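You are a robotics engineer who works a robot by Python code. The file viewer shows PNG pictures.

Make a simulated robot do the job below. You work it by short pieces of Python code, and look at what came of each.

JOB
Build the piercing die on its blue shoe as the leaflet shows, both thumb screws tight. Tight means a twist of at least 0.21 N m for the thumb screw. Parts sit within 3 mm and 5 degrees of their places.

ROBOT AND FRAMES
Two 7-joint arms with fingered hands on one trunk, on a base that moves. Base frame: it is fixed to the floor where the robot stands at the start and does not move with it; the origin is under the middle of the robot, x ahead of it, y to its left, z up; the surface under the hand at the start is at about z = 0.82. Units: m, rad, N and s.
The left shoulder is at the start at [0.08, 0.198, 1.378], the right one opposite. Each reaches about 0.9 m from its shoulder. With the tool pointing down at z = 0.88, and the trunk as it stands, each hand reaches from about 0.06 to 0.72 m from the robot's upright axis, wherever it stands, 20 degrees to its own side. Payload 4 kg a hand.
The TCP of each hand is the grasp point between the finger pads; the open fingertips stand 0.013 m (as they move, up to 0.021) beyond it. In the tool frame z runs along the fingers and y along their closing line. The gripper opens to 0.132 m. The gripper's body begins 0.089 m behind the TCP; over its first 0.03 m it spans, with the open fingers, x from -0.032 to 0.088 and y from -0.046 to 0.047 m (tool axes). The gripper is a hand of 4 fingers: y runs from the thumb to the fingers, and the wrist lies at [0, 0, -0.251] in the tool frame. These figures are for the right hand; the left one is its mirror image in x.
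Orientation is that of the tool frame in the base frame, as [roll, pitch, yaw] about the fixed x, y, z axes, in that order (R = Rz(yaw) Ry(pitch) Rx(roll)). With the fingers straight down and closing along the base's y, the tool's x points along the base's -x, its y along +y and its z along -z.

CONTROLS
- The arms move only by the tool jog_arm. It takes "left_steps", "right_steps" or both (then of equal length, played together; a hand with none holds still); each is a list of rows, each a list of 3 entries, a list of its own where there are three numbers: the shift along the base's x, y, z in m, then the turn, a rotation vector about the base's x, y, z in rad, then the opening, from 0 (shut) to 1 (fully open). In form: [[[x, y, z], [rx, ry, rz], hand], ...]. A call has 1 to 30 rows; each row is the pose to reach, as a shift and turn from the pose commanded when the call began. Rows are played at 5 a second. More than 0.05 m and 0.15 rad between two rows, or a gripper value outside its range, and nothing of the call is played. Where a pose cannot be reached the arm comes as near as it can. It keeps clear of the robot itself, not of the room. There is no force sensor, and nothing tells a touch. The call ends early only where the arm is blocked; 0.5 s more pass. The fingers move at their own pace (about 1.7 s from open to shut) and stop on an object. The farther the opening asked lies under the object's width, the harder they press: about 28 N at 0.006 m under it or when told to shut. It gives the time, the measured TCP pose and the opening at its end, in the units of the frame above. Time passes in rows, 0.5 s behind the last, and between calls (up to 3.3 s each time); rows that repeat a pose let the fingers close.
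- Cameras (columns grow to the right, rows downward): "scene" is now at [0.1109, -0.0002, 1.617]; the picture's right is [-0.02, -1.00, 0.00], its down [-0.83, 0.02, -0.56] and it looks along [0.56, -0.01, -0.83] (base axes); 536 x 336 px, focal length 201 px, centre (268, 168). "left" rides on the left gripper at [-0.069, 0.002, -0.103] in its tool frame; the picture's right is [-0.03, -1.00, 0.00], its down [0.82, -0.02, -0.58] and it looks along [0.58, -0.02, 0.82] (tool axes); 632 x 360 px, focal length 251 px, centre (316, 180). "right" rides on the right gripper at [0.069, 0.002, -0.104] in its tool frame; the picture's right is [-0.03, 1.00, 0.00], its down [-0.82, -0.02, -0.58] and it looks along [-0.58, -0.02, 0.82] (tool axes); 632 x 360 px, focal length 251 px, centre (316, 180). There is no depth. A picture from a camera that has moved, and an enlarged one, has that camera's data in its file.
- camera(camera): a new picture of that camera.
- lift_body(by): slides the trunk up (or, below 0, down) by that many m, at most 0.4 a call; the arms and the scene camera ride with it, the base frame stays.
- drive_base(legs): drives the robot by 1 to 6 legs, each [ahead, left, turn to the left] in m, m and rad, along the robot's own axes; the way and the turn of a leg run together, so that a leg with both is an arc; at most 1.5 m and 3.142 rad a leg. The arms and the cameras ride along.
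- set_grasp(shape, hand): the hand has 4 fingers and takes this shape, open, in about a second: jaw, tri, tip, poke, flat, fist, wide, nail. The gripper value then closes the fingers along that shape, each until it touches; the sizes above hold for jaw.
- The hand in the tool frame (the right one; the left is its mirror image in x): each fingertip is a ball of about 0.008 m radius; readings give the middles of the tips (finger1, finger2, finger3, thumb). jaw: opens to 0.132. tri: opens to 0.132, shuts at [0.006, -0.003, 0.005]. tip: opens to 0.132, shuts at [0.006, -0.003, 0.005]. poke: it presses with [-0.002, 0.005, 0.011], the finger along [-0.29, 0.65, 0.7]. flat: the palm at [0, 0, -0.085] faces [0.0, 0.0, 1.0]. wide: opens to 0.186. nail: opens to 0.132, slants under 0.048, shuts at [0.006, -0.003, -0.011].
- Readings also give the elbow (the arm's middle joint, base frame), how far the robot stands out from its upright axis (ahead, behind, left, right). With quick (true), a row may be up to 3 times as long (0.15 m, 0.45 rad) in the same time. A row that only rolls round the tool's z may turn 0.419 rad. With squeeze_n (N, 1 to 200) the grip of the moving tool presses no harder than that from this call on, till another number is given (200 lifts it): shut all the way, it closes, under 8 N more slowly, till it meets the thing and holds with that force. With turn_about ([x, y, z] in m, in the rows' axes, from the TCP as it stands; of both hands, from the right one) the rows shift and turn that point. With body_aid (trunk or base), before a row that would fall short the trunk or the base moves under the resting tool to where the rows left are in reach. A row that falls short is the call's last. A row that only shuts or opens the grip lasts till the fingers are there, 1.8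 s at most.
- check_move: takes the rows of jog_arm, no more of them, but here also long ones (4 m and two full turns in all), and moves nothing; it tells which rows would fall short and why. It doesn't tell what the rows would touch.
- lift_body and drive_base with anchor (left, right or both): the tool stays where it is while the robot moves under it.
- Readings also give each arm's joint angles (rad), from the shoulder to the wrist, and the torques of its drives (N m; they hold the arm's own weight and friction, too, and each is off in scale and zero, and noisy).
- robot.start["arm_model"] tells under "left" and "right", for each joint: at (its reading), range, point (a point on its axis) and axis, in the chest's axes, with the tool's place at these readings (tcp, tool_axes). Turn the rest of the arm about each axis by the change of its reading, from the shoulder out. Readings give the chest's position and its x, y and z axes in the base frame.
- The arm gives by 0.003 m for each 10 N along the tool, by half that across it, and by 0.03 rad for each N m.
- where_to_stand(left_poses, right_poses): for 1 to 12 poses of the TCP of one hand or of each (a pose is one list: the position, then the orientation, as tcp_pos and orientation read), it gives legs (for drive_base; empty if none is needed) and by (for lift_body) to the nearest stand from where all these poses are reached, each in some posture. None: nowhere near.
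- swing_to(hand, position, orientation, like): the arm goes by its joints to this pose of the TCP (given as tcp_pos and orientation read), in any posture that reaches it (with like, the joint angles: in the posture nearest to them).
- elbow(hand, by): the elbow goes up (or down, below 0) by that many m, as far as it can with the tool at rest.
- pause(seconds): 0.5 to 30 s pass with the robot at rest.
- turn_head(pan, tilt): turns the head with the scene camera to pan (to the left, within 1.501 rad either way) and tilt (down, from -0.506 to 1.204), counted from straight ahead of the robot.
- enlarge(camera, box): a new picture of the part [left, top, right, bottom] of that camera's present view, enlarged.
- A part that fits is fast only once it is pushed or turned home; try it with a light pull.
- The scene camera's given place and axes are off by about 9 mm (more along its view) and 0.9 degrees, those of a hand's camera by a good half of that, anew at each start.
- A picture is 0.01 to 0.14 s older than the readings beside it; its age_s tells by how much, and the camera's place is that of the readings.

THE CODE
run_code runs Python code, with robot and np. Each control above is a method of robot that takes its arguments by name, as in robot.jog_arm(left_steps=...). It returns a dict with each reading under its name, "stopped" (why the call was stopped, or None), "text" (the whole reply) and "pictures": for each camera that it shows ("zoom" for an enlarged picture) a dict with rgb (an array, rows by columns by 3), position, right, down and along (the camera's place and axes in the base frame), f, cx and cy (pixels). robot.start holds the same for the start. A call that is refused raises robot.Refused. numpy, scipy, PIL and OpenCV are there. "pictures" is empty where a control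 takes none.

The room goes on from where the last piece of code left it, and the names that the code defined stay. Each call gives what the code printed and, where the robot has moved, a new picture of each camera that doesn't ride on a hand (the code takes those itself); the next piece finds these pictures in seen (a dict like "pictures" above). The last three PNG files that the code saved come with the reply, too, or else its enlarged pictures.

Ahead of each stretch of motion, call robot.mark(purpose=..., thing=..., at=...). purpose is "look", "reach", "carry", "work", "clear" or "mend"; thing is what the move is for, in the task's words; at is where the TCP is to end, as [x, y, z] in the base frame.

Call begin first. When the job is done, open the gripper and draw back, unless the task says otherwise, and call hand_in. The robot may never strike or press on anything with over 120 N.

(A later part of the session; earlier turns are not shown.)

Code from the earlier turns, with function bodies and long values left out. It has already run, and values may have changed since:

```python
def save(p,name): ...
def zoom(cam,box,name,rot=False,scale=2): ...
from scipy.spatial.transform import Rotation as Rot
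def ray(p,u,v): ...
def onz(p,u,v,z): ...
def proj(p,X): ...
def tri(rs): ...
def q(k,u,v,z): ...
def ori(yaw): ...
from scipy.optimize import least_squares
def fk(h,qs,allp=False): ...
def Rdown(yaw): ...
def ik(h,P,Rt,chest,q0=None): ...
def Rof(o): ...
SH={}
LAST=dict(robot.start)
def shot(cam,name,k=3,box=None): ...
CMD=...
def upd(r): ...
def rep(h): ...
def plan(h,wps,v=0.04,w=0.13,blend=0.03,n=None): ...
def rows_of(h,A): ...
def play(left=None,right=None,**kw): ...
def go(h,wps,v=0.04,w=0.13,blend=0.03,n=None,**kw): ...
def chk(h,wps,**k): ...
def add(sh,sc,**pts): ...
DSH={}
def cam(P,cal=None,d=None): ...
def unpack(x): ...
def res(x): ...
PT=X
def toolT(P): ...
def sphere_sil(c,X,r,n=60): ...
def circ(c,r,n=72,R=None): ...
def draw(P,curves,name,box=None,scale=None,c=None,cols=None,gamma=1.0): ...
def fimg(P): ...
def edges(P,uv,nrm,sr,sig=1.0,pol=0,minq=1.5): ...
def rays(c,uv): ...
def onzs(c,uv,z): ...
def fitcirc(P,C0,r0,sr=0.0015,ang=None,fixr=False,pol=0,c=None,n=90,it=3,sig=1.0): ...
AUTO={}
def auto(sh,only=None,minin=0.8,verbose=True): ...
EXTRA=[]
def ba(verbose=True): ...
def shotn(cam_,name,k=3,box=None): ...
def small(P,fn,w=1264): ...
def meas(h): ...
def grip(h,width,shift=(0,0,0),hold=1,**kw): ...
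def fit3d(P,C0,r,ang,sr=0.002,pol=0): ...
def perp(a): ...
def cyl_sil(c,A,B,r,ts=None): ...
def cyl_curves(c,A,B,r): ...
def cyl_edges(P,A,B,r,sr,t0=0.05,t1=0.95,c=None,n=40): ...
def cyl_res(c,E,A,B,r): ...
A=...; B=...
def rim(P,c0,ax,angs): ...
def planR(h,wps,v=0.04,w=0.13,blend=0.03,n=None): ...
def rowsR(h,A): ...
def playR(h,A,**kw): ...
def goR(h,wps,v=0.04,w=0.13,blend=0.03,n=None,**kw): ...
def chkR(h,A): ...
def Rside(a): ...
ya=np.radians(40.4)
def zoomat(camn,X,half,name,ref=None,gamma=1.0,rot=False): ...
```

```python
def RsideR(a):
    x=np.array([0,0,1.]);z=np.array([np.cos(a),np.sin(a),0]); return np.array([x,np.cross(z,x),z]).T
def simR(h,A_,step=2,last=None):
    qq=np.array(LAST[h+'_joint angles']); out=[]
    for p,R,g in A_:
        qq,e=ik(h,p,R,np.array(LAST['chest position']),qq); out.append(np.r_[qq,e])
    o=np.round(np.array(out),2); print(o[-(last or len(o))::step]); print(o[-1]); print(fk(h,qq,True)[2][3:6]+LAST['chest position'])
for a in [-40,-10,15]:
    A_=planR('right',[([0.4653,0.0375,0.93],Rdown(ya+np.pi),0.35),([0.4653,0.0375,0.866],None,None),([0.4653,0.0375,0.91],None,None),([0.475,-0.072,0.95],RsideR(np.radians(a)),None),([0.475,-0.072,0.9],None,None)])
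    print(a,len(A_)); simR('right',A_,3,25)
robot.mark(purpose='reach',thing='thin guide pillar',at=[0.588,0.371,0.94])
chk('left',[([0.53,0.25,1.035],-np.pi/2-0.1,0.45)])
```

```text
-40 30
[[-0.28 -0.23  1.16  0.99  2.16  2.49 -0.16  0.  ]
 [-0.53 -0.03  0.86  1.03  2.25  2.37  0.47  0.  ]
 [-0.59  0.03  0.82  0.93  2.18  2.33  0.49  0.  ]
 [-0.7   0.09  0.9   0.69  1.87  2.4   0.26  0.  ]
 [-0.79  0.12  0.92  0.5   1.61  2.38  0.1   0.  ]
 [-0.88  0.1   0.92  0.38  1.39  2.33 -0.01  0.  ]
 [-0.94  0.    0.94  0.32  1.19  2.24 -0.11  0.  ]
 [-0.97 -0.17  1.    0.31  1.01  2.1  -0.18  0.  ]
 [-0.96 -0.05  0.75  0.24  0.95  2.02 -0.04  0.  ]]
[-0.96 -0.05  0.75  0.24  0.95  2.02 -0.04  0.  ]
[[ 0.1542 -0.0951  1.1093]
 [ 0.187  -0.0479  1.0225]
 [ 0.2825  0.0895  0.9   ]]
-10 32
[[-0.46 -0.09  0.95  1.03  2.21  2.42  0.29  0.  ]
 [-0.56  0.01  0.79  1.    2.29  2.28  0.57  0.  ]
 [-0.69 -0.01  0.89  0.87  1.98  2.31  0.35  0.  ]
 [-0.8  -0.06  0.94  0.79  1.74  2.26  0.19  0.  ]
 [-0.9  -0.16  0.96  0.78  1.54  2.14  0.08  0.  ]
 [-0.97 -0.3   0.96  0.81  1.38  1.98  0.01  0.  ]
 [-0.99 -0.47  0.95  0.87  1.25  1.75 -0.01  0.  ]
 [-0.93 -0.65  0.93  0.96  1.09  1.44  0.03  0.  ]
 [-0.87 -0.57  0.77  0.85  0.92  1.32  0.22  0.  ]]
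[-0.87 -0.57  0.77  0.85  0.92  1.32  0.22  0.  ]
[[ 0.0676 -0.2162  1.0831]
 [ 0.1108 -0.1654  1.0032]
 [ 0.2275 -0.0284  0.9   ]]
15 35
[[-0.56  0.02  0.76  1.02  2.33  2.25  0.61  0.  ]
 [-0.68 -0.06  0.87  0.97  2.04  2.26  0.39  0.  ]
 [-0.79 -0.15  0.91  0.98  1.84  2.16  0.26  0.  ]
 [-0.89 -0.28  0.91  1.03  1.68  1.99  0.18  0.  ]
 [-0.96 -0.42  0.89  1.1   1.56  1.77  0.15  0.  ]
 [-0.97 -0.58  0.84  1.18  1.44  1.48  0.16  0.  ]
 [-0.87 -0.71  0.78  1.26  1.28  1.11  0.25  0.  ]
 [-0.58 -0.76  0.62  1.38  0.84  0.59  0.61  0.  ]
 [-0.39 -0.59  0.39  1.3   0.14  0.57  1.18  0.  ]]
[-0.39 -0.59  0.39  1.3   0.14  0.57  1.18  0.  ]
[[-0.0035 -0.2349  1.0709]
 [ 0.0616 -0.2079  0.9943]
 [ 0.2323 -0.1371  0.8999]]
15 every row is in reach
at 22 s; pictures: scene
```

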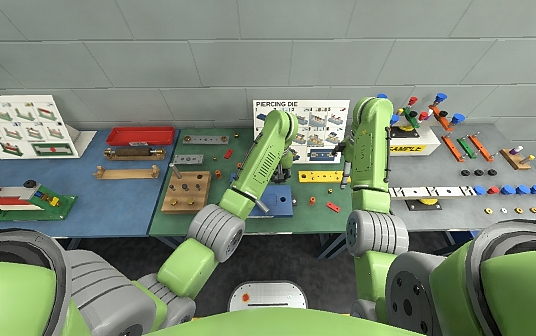

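```python
go('left',[([0.545,0.29,1.035],-np.pi/2-0.15,0.45)])
for a in [-50,-35,-20]:
    A_=planR('right',[([0.4653,0.0375,0.93],Rdown(ya+np.pi),0.35),([0.4653,0.0375,0.866],None,None),([0.4653,0.0375,0.91],None,None),([0.475,-0.072,0.95],RsideR(np.radians(a)),None),([0.475,-0.072,0.89],None,None)])
    chkR('right',A_)
P=shotn('left','L11',3); auto('L11'); small(P,'a.png')
```

```text
left t 26.2 tcp [0.5447 0.2894 1.037 ] meas-cmd mm [-0.3 -0.6  2. ] rot mrad [4. 2. 3.] open 0.0586 stop None
   q [0.195, -0.009, 1.573, 0.269, 2.288, 2.314, -1.196] tau [-0.05, 12.09, 11.93, 6.08, 0.02, -0.12, 0.07] chest [0.0041, 0.0007, 1.3782]
29 every row is in reach
30 every row is in reach
30 every row is in reach
L11 hr(0.0 -1.3) hl(0.2 -0.9) tl(0.3 -0.7) tr(0.2 -0.8) yb(-0.0 -0.8) rl1(1.6 -2.5) rl2(0.4 -0.5) s4(-0.3 -1.4) bl(0.6 -0.4) bb(-0.2 -0.5) h3(0.3 -0.5) h4(0.2 -0.5)
at 26 s; pictures: scene, a.png
```

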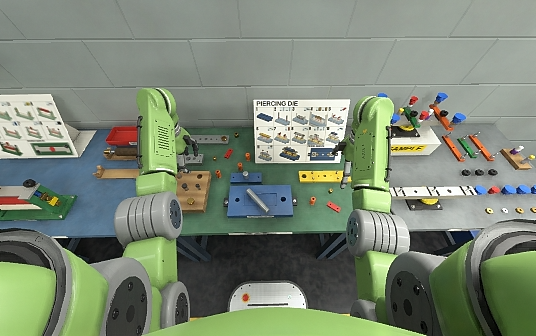

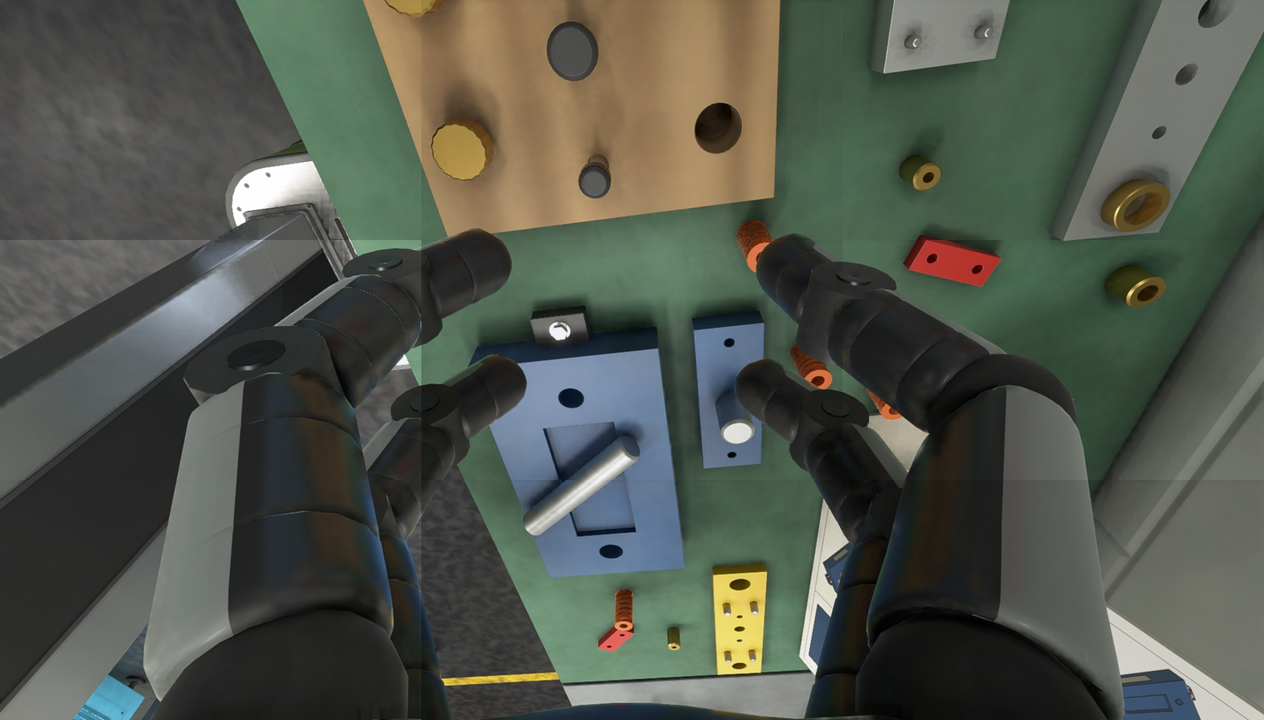

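```python
AUTO.pop(('L11','rl1'),None)
robot.mark(purpose='mend',thing='fallen thick guide pillar',at=[0.4653,0.0375,0.866])
go('right',[([0.468,0.0,0.97],ya+np.pi+0.1,0.4),([0.4653,0.0375,0.93],ya+np.pi,0.33),([0.4653,0.0375,0.893],None,None)])
P=shotn('right','R3',3); auto('R3'); P2=shotn('left','L12',6,[210,180,421,300]); auto('L12'); ba()
def fitcyl(shots,A,B,r,freer=False,its=(0.002,0.001,0.0007),w=None):
    A=np.array(A,float);B=np.array(B,float)
    for sr in its:
        EE=[(cam(P),cyl_edges(P,A,B,r,sr,*tt)) for P,tt in shots]; U=perp(B-A)[:,:2]
        def f(x):
            return np.r_[np.concatenate([cyl_res(c,E,A+U@x[:2],B+U@x[2:4],x[4] if freer else r) for c,E in EE])*1e3,x[:4]*20,(x[4]-r)*20]
        s=least_squares(f,[0,0,0,0,r],loss='cauchy',f_scale=0.15,x_scale=1e-3); A=A+U@s.x[:2];B=B+U@s.x[2:4]
        if freer: r=s.x[4]
    return A,B,r,np.median(np.abs(s.fun))
A=np.array([0.4153,-0.005,.862]);B=np.array([0.5152,0.080,.862])
A,B,r_,e=fitcyl([(P,(0.05,0.95)),(P2,(0.05,0.95))],A,B,.0112,True); print(A,B,r_,e)
t,R=toolT(P); c=cam(P)
draw(P,cyl_curves(c,A,B,r_)+[sphere_sil(c,t+R@x,0.008) for x in P['tips']],'a.png',gamma=.8)
draw(P2,cyl_curves(cam(P2),A,B,r_)+[sphere_sil(cam(P2),t+R@x,0.008) for x in P['tips']],'b.png',gamma=.7)
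```

```text
right t 29.6 tcp [0.4646 0.0351 0.8939] meas-cmd mm [-0.7 -2.4  0.9] rot mrad [-1. -3.  0.] open 0.0428 stop None
   q [-0.548, -0.009, 0.777, 1.025, 2.335, 2.243, 0.611] tau [-0.69, 11.9, 12.41, 7.64, -0.15, 0.22, -0.35] chest [0.0031, 0.0013, 1.3771]
R3 s2(-0.1 0.9) s3(0.0 0.9)
L12 hl(1.8 1.2) tr(1.7 1.5) yb(1.8 1.9)
rms 0.2902068064299185 bad []
scene [ -4.2   4.  -20.   11.3   1.5  -3.7] +- [0.8 1.8 2.6 1.1 1.1 1. ]
left [ 0.8  0.8 -2.6 -3.4 -7.2  4.8] +- [0.2 1.7 2.5 0.8 0.9 0.9]
right [ 0.8 -0.1  6.8  5.6 -0.6  5.4] +- [0.4 1.7 2.5 0.9 1.  1.1]
{'L1': [-0.0, -0.0, -0.0, 0.5, -0.5, 0.1], 'L10': [0.2, -0.2, 0.2, 0.3, -0.3, 0.3], 'L11': [-0.1, -0.5, -0.1, 0.6, 1.4, -0.1], 'L12': [-0.1, 0.5, 0.1, -1.0, -1.7, -0.0], 'L2': [-0.1, 0.2, 0.0, -0.8, -0.4, 1.0], 'L3': [0.2, 0.0, -0.2, 0.1, 1.3, -1.1], 'R0': [0.1, 0.7, -0.3, -0.6, 0.3, 0.7], 'R1': [0.0, 0.0, -0.2, -0.2, -0.0, -0.2], 'R2': [0.1, -0.7, 1.1, 1.0, 0.8, -0.6], 'R3': [-0.2, -0.0, -0.1, 0.1, -1.2, 0.4], 'S0': [-0.0, 0.0, -0.0, -0.0, 0.1, 0.1], 'S1': [-0.0, -0.0, -0.0, 0.1, -0.0, -0.1], 'S2': [-0.0, 0.0, 0.0, 0.0, 0.0, -0.0], 'S3': [0.0, -0.0, 0.0, 0.1, -0.1, -0.0]}
[ 0.415  -0.0047  0.8633] [0.5152 0.08   0.8629] 0.011483598552029546 0.01805319249108782
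at 30 s; pictures: scene, a.png, b.png
```

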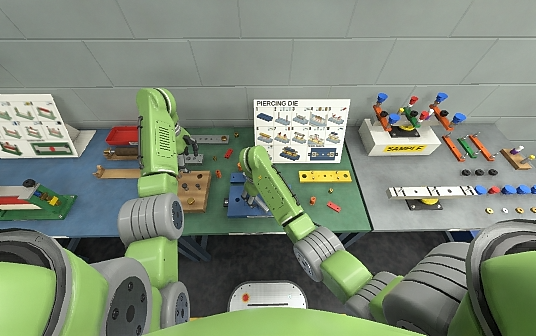

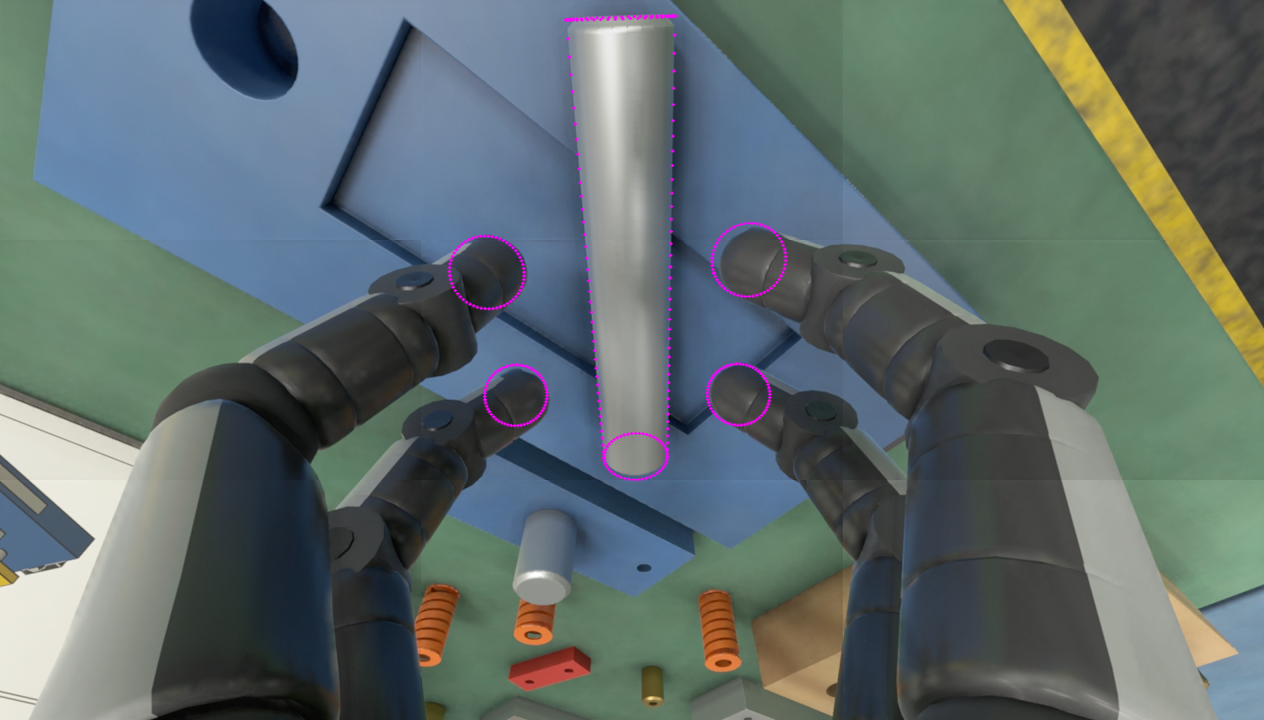

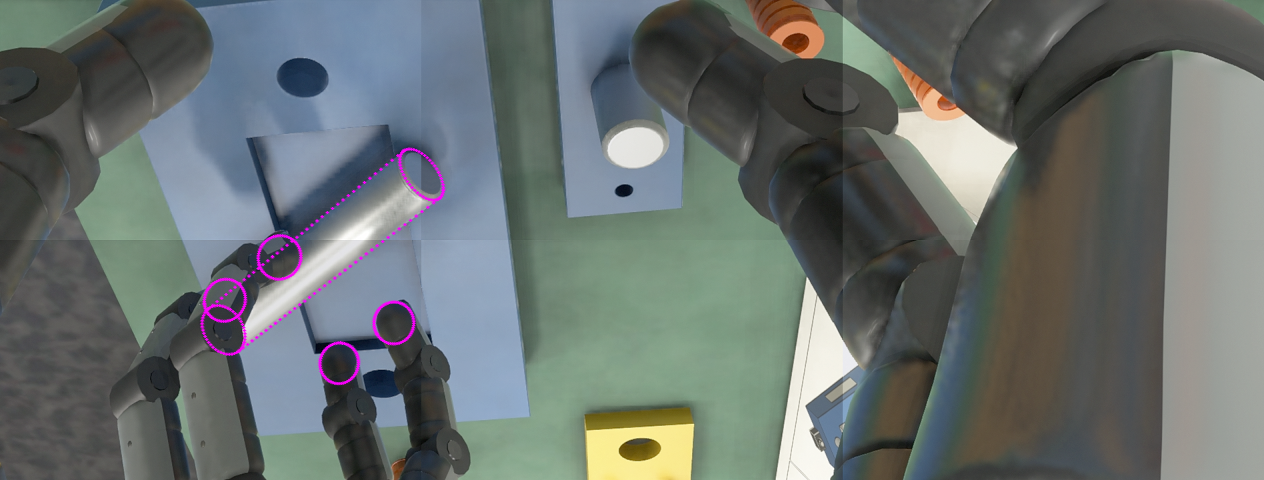

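```python
draw(P2,[sphere_sil(cam(P2),t+R@x,0.008,30) for x in P['tips']],'b.png',[270,310,690,660],gamma=.6)
draw(P,[sphere_sil(c,t+R@x,0.008,30) for x in P['tips']],'a.png',[640,310,1240,680],gamma=.6)
print(fitcirc(P,PT['hr'],.0116,0.001,ang=[-60,160]).items().__iter__().__next__(),fitcirc(P,PT['hr'],.0116,0.001,ang=[-60,160])['r']*2)
print(PT['hr'],PT['hl'],P['tips'])
```

```text
('C', array([ 0.4754, -0.0716,  0.8507])) 0.023427902917265805
[ 0.4757 -0.072   0.8507] [0.4755 0.1238 0.8507] [[ 0.0182  0.0288  0.0061]
 [-0.0187  0.0295  0.0043]
 [-0.0176 -0.0289  0.0051]
 [ 0.0177 -0.0295  0.0048]]
at 30 s; pictures: b.png, a.png
```

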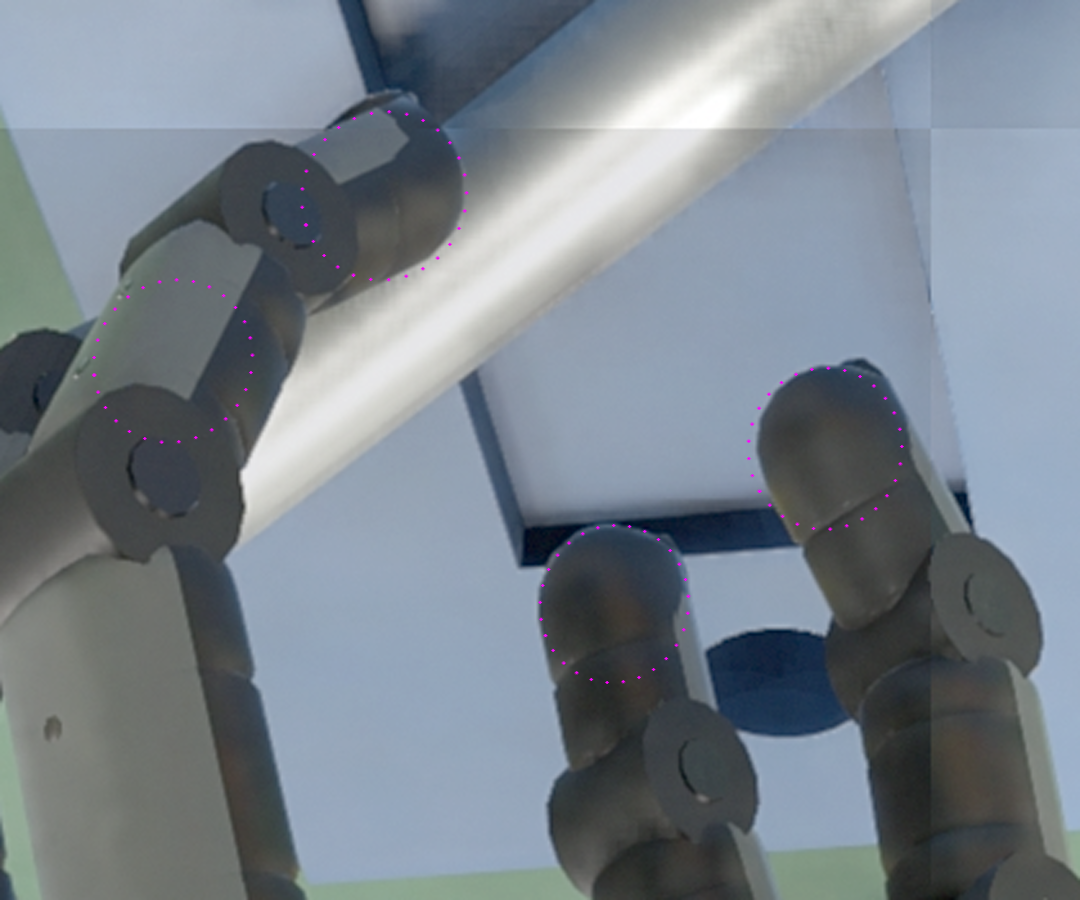

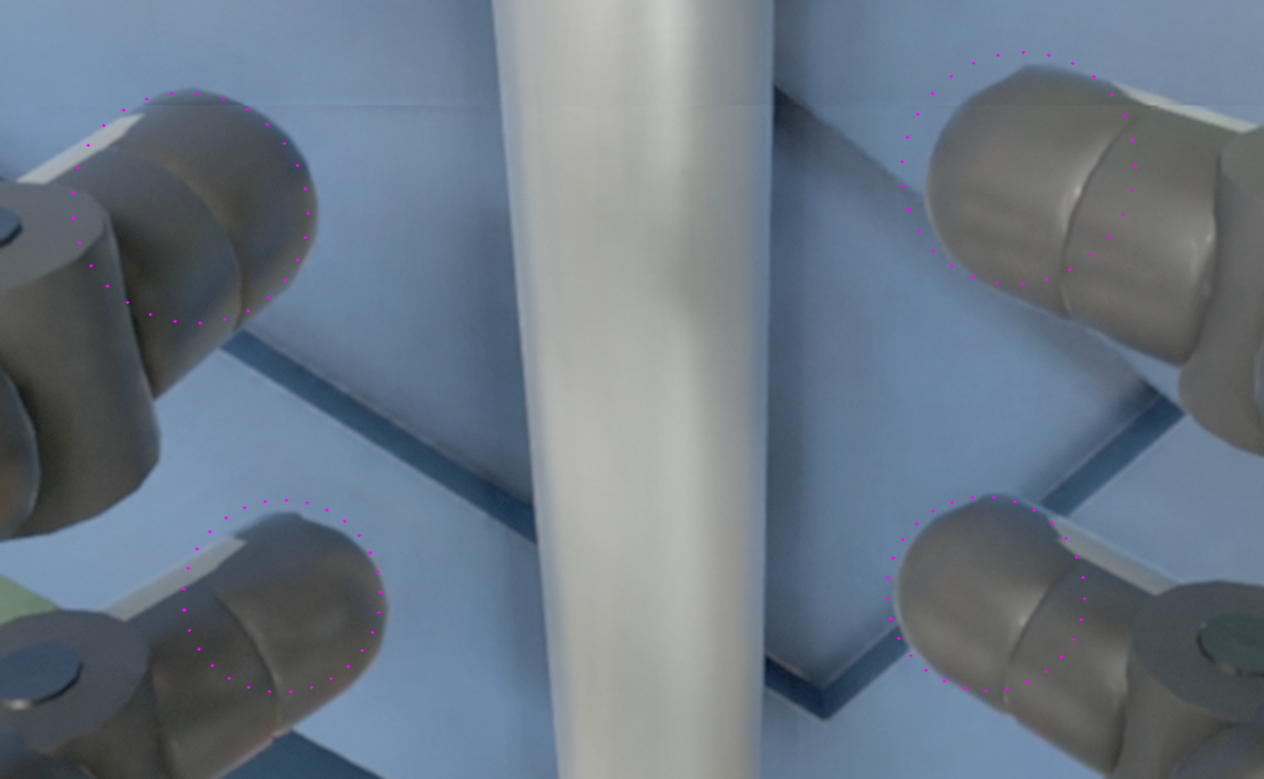

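```python
EXTRA.append(lambda C,X:np.array([(X['hr'][2]-0.8507)/0.0002]))
def err(h): return meas(h)-CMD[h]['p']
T=np.array([0.4651,0.0377,0.8662])
go('right',[(T-err('right'),None,0.27)],v=0.012)
print(meas('right')-T,LAST['right_fingertips'])
P=shotn('right','R4',3,[211,0,421,240]); P2=shotn('left','L13',6,[210,180,421,300]); t,R=toolT(P)
draw(P2,cyl_curves(cam(P2),A,B,.0113)+[sphere_sil(cam(P2),t+R@x,0.008,30) for x in P['tips']],'b.png',[250,200,700,600],gamma=.6)
draw(P,cyl_curves(cam(P),A,B,.0113)+[sphere_sil(cam(P),t+R@x,0.008,30) for x in P['tips']],'a.png',gamma=.7)
```

```text
right t 30.9 tcp [0.4642 0.0371 0.8678] meas-cmd mm [-1.6 -3.   2.5] rot mrad [-2. -2.  0.] open 0.0342 stop None
   q [-0.553, 0.023, 0.693, 1.014, 2.398, 2.143, 0.677] tau [-1.14, 11.38, 12.48, 7.52, -0.07, 0.16, -0.25] chest [0.0032, 0.0014, 1.3771]
[-0.0009 -0.0006  0.0016] [[0.0181, 0.0265, 0.0059], [-0.0174, 0.0263, 0.0061], [-0.0177, -0.0262, 0.006], [0.0178, -0.0261, 0.0051]]
at 31 s; pictures: scene, b.png, a.png
```

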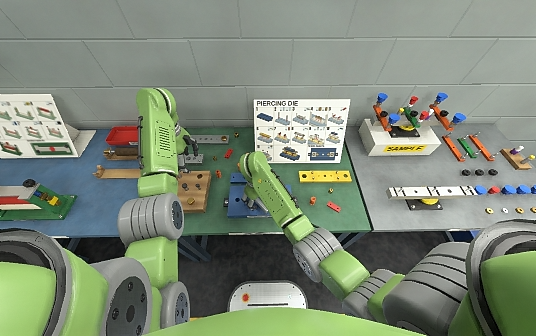

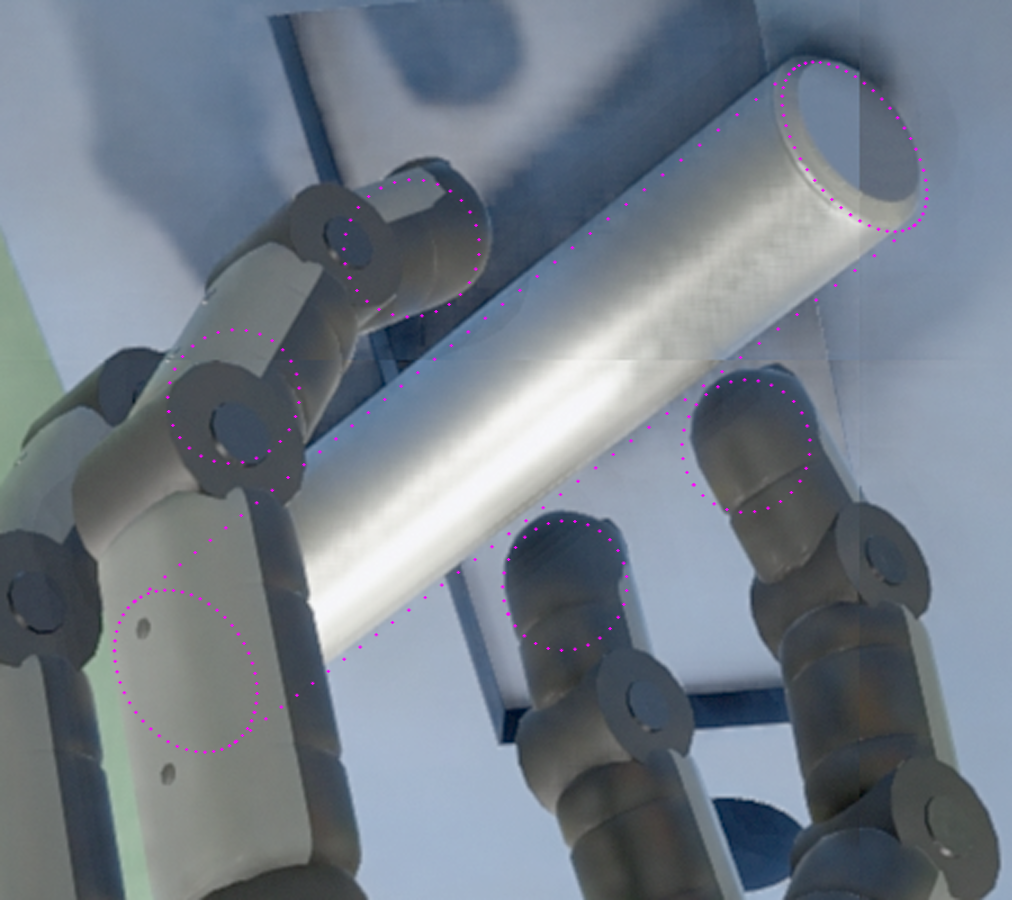

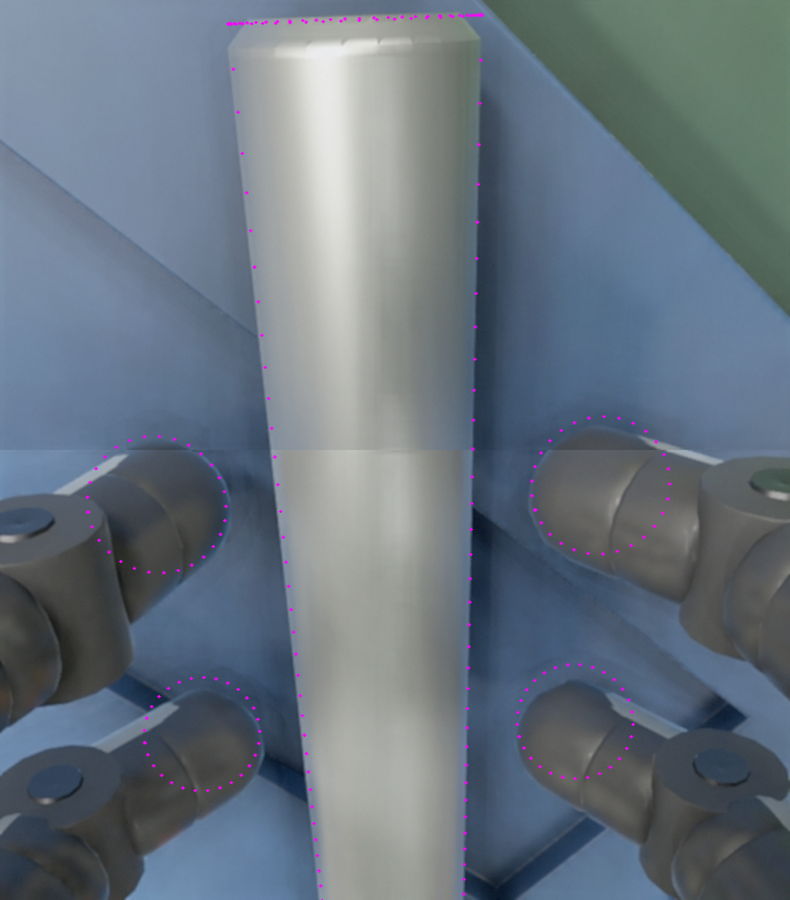

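```python
def tipfit(P,i,r=0.008,arc=(-55,55)):
    """image direction of a fingertip ball from its inner outline"""
    t,R=toolT(P); c=cam(P,d=np.zeros(6)); x=P['tips'][i].copy(); x[0]=0.018*np.sign(x[0]); x[2]=0.005; X=t+R@x
    for sr in(0.002,0.001):
        S_=sphere_sil(c,X,r,120); uv=proj(c,S_); u0=proj(c,X); inn=proj(c,X-R[:,1]*np.sign(x[1])*0.005+R[:,2]*0.002)-u0; inn/=np.linalg.norm(inn)
        nr=(uv-u0)/np.linalg.norm(uv-u0,axis=1)[:,None]; an=np.degrees(np.arctan2(nr@[-inn[1],inn[0]],nr@inn)); m=(an>arc[0])&(an<arc[1])
        ppm=c['f']/((X-c['position'])@c['along']); E,ok=edges(P,uv[m],nr[m],sr*ppm)
        if ok.sum()<15: return None
        d=rays(c,E[ok]); d/=np.linalg.norm(d,axis=1)[:,None]; U=perp(X-c['position'])[:,:2]
        f=lambda y:(np.linalg.norm(np.cross(d,X+U@y[:2]-c['position']),axis=1)-r-y[2])*1e3
        s=least_squares(lambda y:np.r_[f(y),y[2]*1e3*0.3],[0,0,0],loss='cauchy',f_scale=.1,x_scale=1e-3); X=X+U@s.x[:2]
    Xt=R.T@(X-t); ct=R.T@(c['position']-t); Xz=ct+(Xt-ct)*(0.005-ct[2])/(Xt[2]-ct[2])
    return Xz-x,s.x[2],(np.abs(f(s.x)+0)<0.15).mean(),np.median(np.abs(s.fun))
for sh in ['L0','L1','L2','L3','L5','L11','R0','R1','R2','R3','R4']:
    o=[]
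    for i in range(4):
        f=tipfit(SH[sh],i)
        o.append('%s r%.1f e%.2f'%(np.round(f[0][:2]*1e3,1),8+f[1]*1e3,f[3]) if f else '-')
    print(sh,' | '.join(o))
```

```text
L0 [-1.3  1.3] r8.8 e0.07 | [0.  1.2] r8.2 e0.25 | [-0.  -0.3] r8.0 e0.04 | [-1.1  0.9] r8.0 e0.04
L1 [-1.9  0.1] r7.7 e0.03 | [-1.1  1. ] r7.7 e0.03 | [-1.1 -0.7] r7.8 e0.04 | [-1.6  0.1] r8.0 e0.05
L2 [-1.5 -0.7] r7.8 e0.02 | [-1.  -1.2] r7.6 e0.01 | [-1.3  1.5] r7.6 e0.02 | [-1.5  0.5] r7.6 e0.03
L3 [-0.8  0.1] r7.8 e0.01 | [ 0.1 -0. ] r7.8 e0.07 | [0.3 0.6] r7.7 e0.02 | [-0.4  0.5] r7.9 e0.05
L5 [-1.9 -1. ] r7.6 e0.04 | [-1.1  0.3] r7.7 e0.03 | [-1.1 -0.8] r7.7 e0.03 | [-2. -1.] r7.8 e0.03
L11 [0.2 1. ] r7.5 e0.04 | [1.2 0.8] r7.4 e0.04 | [0.9 0.4] r7.6 e0.04 | [0.2 1.5] r7.7 e0.05
R0 [ 1.  -0.2] r8.1 e0.04 | [-0.2  0.4] r8.1 e0.05 | [-0.8 -0.6] r8.1 e0.04 | [ 0.4 -0. ] r8.0 e0.04
R1 [ 0.9 -0.6] r8.3 e0.07 | [ 0.1 -0.2] r8.4 e0.06 | [-0.6 -1. ] r8.4 e0.08 | [0.8 0.2] r8.0 e0.07
R2 [ 1.  -0.9] r8.1 e0.09 | [-0.4  0. ] r8.4 e0.05 | [-0.7 -1.8] r8.1 e0.08 | [ 0.8 -0.9] r7.9 e0.06
R3 [-0.4  1.7] r7.6 e0.04 | [-1.5  1.3] r7.8 e0.04 | [-1.4  1. ] r7.7 e0.02 | [-0.4  1.2] r7.8 e0.03
R4 [-0.9 -0.5] r7.9 e0.05 | [-1.7 -0.1] r7.8 e0.04 | [-1.5  0.7] r7.8 e0.05 | [-0.9  0.4] r7.7 e0.04
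at 31 s; pictures: none, as the robot has not moved
```

```python
for h in ['left','right']:
    for k,P in SH.items():
        if P['cam']==h and 'tcp' in P:
            t,R=toolT(P); M=np.array([P['right'],P['down'],P['along']]).T
            print(k,np.round(R.T@(np.array(P['position'])-t)*1e3,1),np.round(Rot.from_matrix(R.T@M).as_rotvec()*1e3,0), P['spread'][3:])
r=robot.enlarge(camera='right',box=[0,0,300,170]); print(r.keys()); r=robot.camera(camera='right'); print(r.keys(), r['pictures']['right']['position'],SH['R4']['position'])
```

```text
L0 [ -70.4    2.5 -104. ] [ -477.   490. -1539.] [0. 0. 0.]
L1 [ -70.8    1.8 -103.8] [ -478.   490. -1539.] [0. 0. 0.]
L2 [ -70.1    1.7 -103. ] [ -479.   489. -1543.] [0. 0. 0.]
L3 [ -69.7    2.2 -103.9] [ -480.   490. -1538.] [0. 0. 0.]
L4 [ -70.2    2.3 -103.5] [ -478.   491. -1540.] [0. 0. 0.]
L5 [ -70.6    1.8 -103.4] [ -475.   490. -1537.] [0. 0. 0.]
L6 [ -69.8    2.6 -103.3] [ -477.   489. -1540.] [0. 0. 0.]
L7 [ -70.     0.8 -105. ] [ -477.   487. -1541.] [0. 0. 0.]
L8 [ -70.     0.8 -105. ] [ -477.   487. -1541.] [0. 0. 0.]
L9 [ -67.9    2.4 -103.9] [ -475.   489. -1541.] [0. 0. 0.]
L10 [ -68.7    1.9 -105.4] [ -477.   490. -1542.] [0. 0. 0.]
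L11 [ -69.     2.  -104.1] [ -479.   491. -1540.] [0. 0. 0.]
L12 [ -69.9    1.6 -103.6] [ -476.   492. -1542.] [0. 0. 0.]
L13 [ -69.7    1.8 -103.6] [ -476.   492. -1542.] [0. 0. 0.]
R0 [  70.4    2.  -104.5] [-476. -491. 1537.] [0. 0. 0.]
R1 [  70.2    1.4 -103.9] [-477. -489. 1538.] [0. 0. 0.]
R2 [  70.8    0.9 -104.9] [-478. -490. 1539.] [0. 0. 0.]
R3 [  68.7    3.5 -104.2] [-477. -488. 1542.] [0. 0. 0.]
R4 [  68.7    2.4 -104.2] [-479. -490. 1543.] [0. 0. 0.]
dict_keys(['stopped', 'text', '2.11 times; it has an f, cx and cy of its own', 'pictures'])
dict_keys(['stopped', 'text', 'taken', 'pictures']) [ 0.4102 -0.0054  0.972 ] [ 0.4102 -0.0054  0.972 ]
at 31 s; pictures: 297_zoom.png
```

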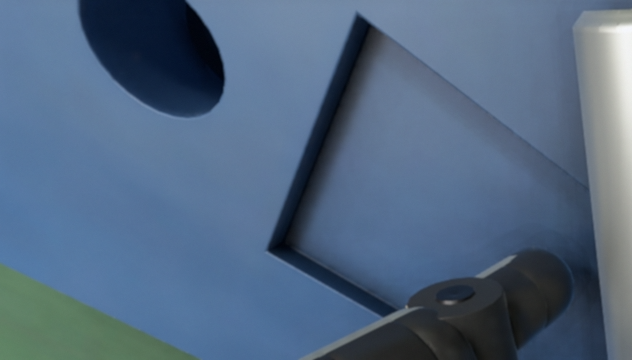

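```python
CT={'left':(np.array([-.0696,.00195,-.104]),Rot.from_rotvec([-.4774,.4898,-1.540]).as_matrix()),'right':(np.array([.0696,.00195,-.104]),Rot.from_rotvec([-.4774,-.4898,1.540]).as_matrix())}
def toolT(P,corr=True):
    M=np.array([P['right'],P['down'],P['along']]).T; U,_,Vt=np.linalg.svd(M); M=U@Vt; p=np.array(P['position'])
    d=DSH.get(P.get('grp',P.get('name')),np.zeros(6)) if corr else np.zeros(6)
    p=p+M@d[:3]; M=M@Rot.from_rotvec(d[3:]).as_matrix()
    ct,cR=CT[P['cam']]; R=M@cR.T; return p-R@ct,R
def tipfit(P,i,r=0.0078,arc=(-55,55)):
    t,R=toolT(P); c=cam(P); x=P['tips'][i].copy(); x[0]=0.018*np.sign(x[0]); x[2]=0.005; X=t+R@x
    for sr in(0.002,0.001):
        S_=sphere_sil(c,X,r,120); uv=proj(c,S_); u0=proj(c,X); inn=proj(c,X-R[:,1]*np.sign(x[1])*0.005+R[:,2]*0.002)-u0; inn/=np.linalg.norm(inn)
        nr=(uv-u0)/np.linalg.norm(uv-u0,axis=1)[:,None]; an=np.degrees(np.arctan2(nr@[-inn[1],inn[0]],nr@inn)); m=(an>arc[0])&(an<arc[1])
        ppm=c['f']/((X-c['position'])@c['along']); E,ok=edges(P,uv[m],nr[m],sr*ppm)
        if ok.sum()<15: return None
        d=rays(c,E[ok]); d/=np.linalg.norm(d,axis=1)[:,None]; U=perp(X-c['position'])[:,:2]
        f=lambda y:(np.linalg.norm(np.cross(d,X+U@y[:2]-c['position']),axis=1)-r-y[2])*1e3
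        s=least_squares(lambda y:np.r_[f(y),y[2]*1e3*0.6],[0,0,0],loss='cauchy',f_scale=.1,x_scale=1e-3); X=X+U@s.x[:2]
    Xt=R.T@(X-t); ct=R.T@(c['position']-t); Xz=ct+(Xt-ct)*(0.005-ct[2])/(Xt[2]-ct[2])
    return Xz-x,s.x[2],Xz,np.median(np.abs(s.fun)),proj(c,X)
for sh in ['L0','L1','L2','L3','L5','L11','R0','R1','R2','R3','R4']:
    o=[]
    for i in range(4):
        f=tipfit(SH[sh],i)
        o.append('%s r%.1f'%(np.round(f[2][:2]*1e3,1),7.8+f[1]*1e3) if f else '-')
    print(sh,' | '.join(o))
```

```text
L0 [-18.3  75.1] r8.5 | [19.6 74.8] r7.8 | [ 18.6 -74.2] r7.9 | [-18.5 -74. ] r7.9
L1 [-18.7  47.2] r7.7 | [18.2 47.3] r7.7 | [ 18.1 -46.8] r7.7 | [-18.4 -47.4] r7.9
L2 [-18.7  25.9] r7.7 | [18.1 25.8] r7.5 | [ 18.  -25.3] r7.6 | [-18.5 -25.2] r7.6
L3 [-18.8  26. ] r7.8 | [17.9 26. ] r7.7 | [ 18.2 -25.5] r7.7 | [-18.5 -25.4] r7.8
L5 [-18.5  15.7] r7.7 | [18.6 15.2] r7.7 | [ 18.5 -14.8] r7.7 | [-18.6 -15. ] r7.8
L11 [-18.7  37.3] r7.6 | [18.2 37.3] r7.3 | [ 17.9 -37. ] r7.6 | [-18.6 -37.3] r7.8
R0 [18.2 74. ] r8.3 | [-18.8  73.6] r7.9 | [-19.  -74.8] r8.5 | [ 18.1 -74.1] r7.9
R1 [18.5 72.8] r7.8 | [-18.   73.4] r7.7 | [-19.1 -74.5] r8.1 | [ 18.2 -74. ] r7.9
R2 [18.2 73.4] r7.9 | [-18.8  74. ] r8.4 | [-18.9 -74.1] r7.9 | [ 18.2 -73.9] r7.8
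R3 [18.4 28.9] r7.7 | [-18.6  29.2] r7.8 | [-18.7 -29.5] r7.7 | [ 18.3 -29.9] r7.7
R4 [18.3 25.3] r7.8 | [-18.3  25.7] r7.8 | [-18.3 -25.7] r7.7 | [ 18.2 -26.1] r7.8
at 31 s; pictures: none, as the robot has not moved
```

```python
def now(h):
    r=robot.camera(camera=h); return toolT(dict(r['pictures'][h],cam=h))
t,R=now('right'); print(t,Rot.from_matrix(R@CMD['right']['R'].T).as_rotvec())
def inhand(P,A,B):
    t,R=toolT(P); return R.T@(A-t),R.T@(B-t)
d=np.array([0.4651,0.0377,0.8662])-t; print(d)
c_=CMD['right']; p=c_['p']+d
playR('right',[(p,c_['R'],c_['g'])]+[(p,c_['R'],0.0)]*5,squeeze_n=10); print(LAST['right_fingertips'])
P=shotn('right','R5',3,[211,0,421,240]); t,R=toolT(P); print(t)
A1,B1,r_,e=fitcyl([(P,(0.05,0.4))],A,B,.0114); print(inhand(P,A1,B1),e)
draw(P,cyl_curves(cam(P),A1,B1,.0114),'a.png',gamma=.7)
```

```text
[0.4647 0.0381 0.8681] [-0.     -0.0014 -0.0026]
[ 0.0004 -0.0004 -0.0019]
right t 33.2 tcp [0.4656 0.0384 0.8638] meas-cmd mm [-0.6 -1.3  0.4] rot mrad [-2. -2.  0.] open 0.0171 stop None
   q [-0.552, 0.028, 0.684, 1.011, 2.405, 2.131, 0.682] tau [-0.86, 12.99, 12.78, 7.67, -0.19, 0.1, -0.3] chest [0.0033, 0.0015, 1.3771]
[[0.0178, 0.0177, 0.0048], [-0.0178, 0.0172, 0.0052], [-0.0179, -0.0166, 0.0048], [0.0178, -0.0161, 0.0045]]
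[0.4663 0.0382 0.8648]
(array([0.0668, 0.0001, 0.0011]), array([-0.0644, -0.0006,  0.0037])) 0.03335161869565291
at 33 s; pictures: scene, a.png
```

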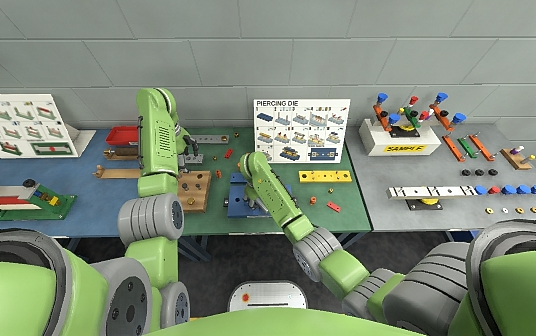

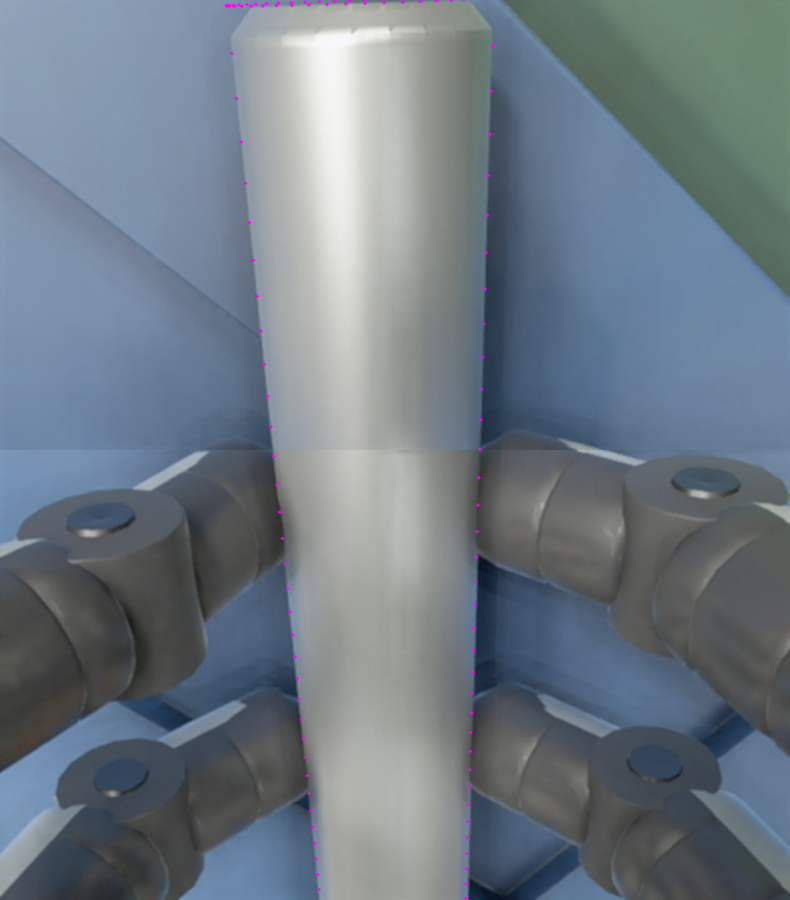

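```python
def pillar_in(P,At,Bt,r,spans=((0.03,0.3),(0.45,0.55),(0.78,0.95))):
    t,R=toolT(P); A1,B1,_,e=fitcyl([(P,s) for s in spans],t+R@At,t+R@Bt,r); a,b=inhand(P,A1,B1); return a,b,e
At,Bt,e=pillar_in(P,*inhand(P,A,B),.0114); print('before',At,Bt,e)
c_=CMD['right']; p=c_['p']
playR('right',[(p+[0,0,.004],c_['R'],0),(p+[0,0,.010],c_['R'],0),(p+[0,0,.013],c_['R'],0)]); print(LAST['right_fingertips'])
P=shotn('right','R6',3,[211,0,421,240]); t,R=toolT(P); print(t)
At,Bt,e=pillar_in(P,At,Bt,.0114); print('after',At,Bt,e)
draw(P,cyl_curves(cam(P),t+R@At,t+R@Bt,.0114),'a.png',gamma=.7)
P2=shotn('left','L14',6,[210,180,421,300]); draw(P2,cyl_curves(cam(P2),t+R@At,t+R@Bt,.0114),'b.png',[250,200,700,600],gamma=.6)
```

```text
before [0.0668 0.     0.0015] [-0.0644 -0.0004  0.0007] 0.013761817723185327
right t 34.3 tcp [0.4655 0.0381 0.8771] meas-cmd mm [-0.7 -1.6  0.7] rot mrad [-1. -3.  0.] open 0.017 stop None
   q [-0.55, 0.014, 0.721, 1.021, 2.374, 2.182, 0.651] tau [-0.72, 13.98, 13.65, 8.53, -0.08, 0.19, -0.37] chest [0.0036, 0.0014, 1.3771]
[[0.0178, 0.0177, 0.0048], [-0.0178, 0.0172, 0.0052], [-0.0179, -0.0166, 0.0048], [0.0178, -0.0161, 0.0045]]
[0.4649 0.0381 0.878 ]
after [0.0668 0.0001 0.002 ] [-0.0644 -0.0005  0.0012] 0.016521302886244107
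at 34 s; pictures: scene, a.png, b.png
```

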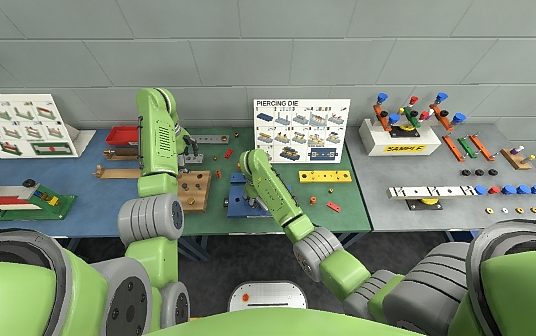

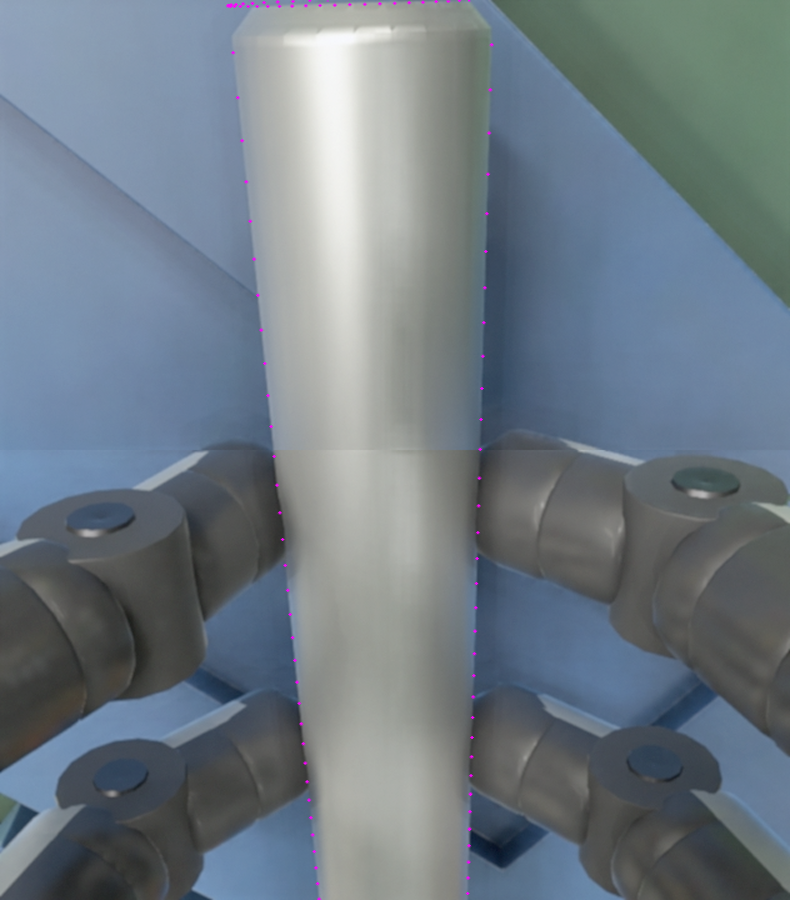

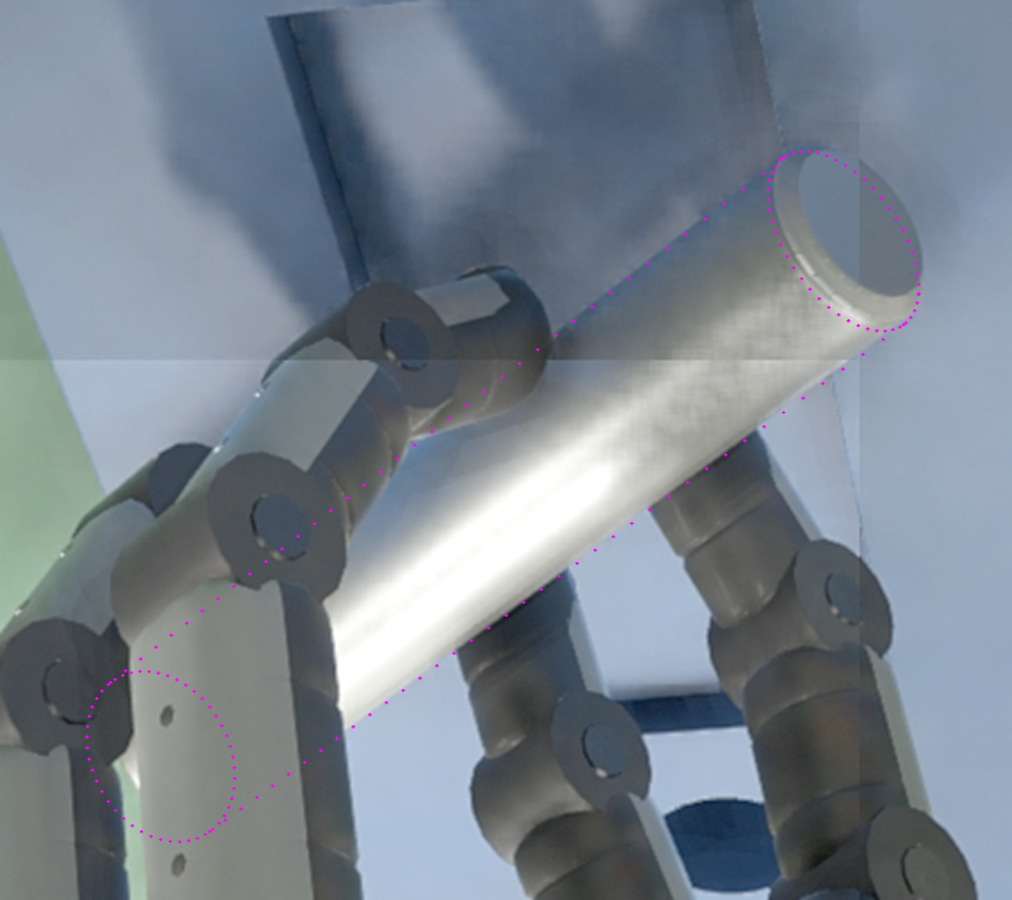

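```python
robot.mark(purpose='carry',thing='thick guide pillar',at=[0.4757,-0.072,0.9])
goR('right',[([0.468,0.01,0.945],None,None)],v=0.03); print(LAST['right_fingertips'])
P=shotn('right','R7',3,[211,0,421,240]); t,R=toolT(P); print(t)
At,Bt,e=pillar_in(P,At,Bt,.0114); print('after',At,Bt,e)
draw(P,cyl_curves(cam(P),t+R@At,t+R@Bt,.0114),'a.png',gamma=.7)
A_=planR('right',[([0.4757,-0.072,0.94],RsideR(np.radians(-35)),None)],v=0.04,w=0.145); chkR('right',A_)
```

```text
right t 35.5 tcp [0.4675 0.0091 0.9462] meas-cmd mm [-0.5 -0.9  1.2] rot mrad [-1. -3.  0.] open 0.017 stop None
   q [-0.492, -0.096, 0.969, 1.04, 2.189, 2.457, 0.407] tau [-1.08, 13.66, 14.17, 8.55, -0.07, 0.18, -0.36] chest [0.0036, 0.0013, 1.3771]
[[0.0178, 0.0177, 0.0048], [-0.0178, 0.0172, 0.0052], [-0.0179, -0.0166, 0.0048], [0.0178, -0.0161, 0.0045]]
[0.4678 0.0102 0.9471]
after [0.0668 0.     0.0028] [-0.0644 -0.0005  0.0015] 0.02363848667526723
17 every row is in reach
at 35 s; pictures: scene, a.png
```

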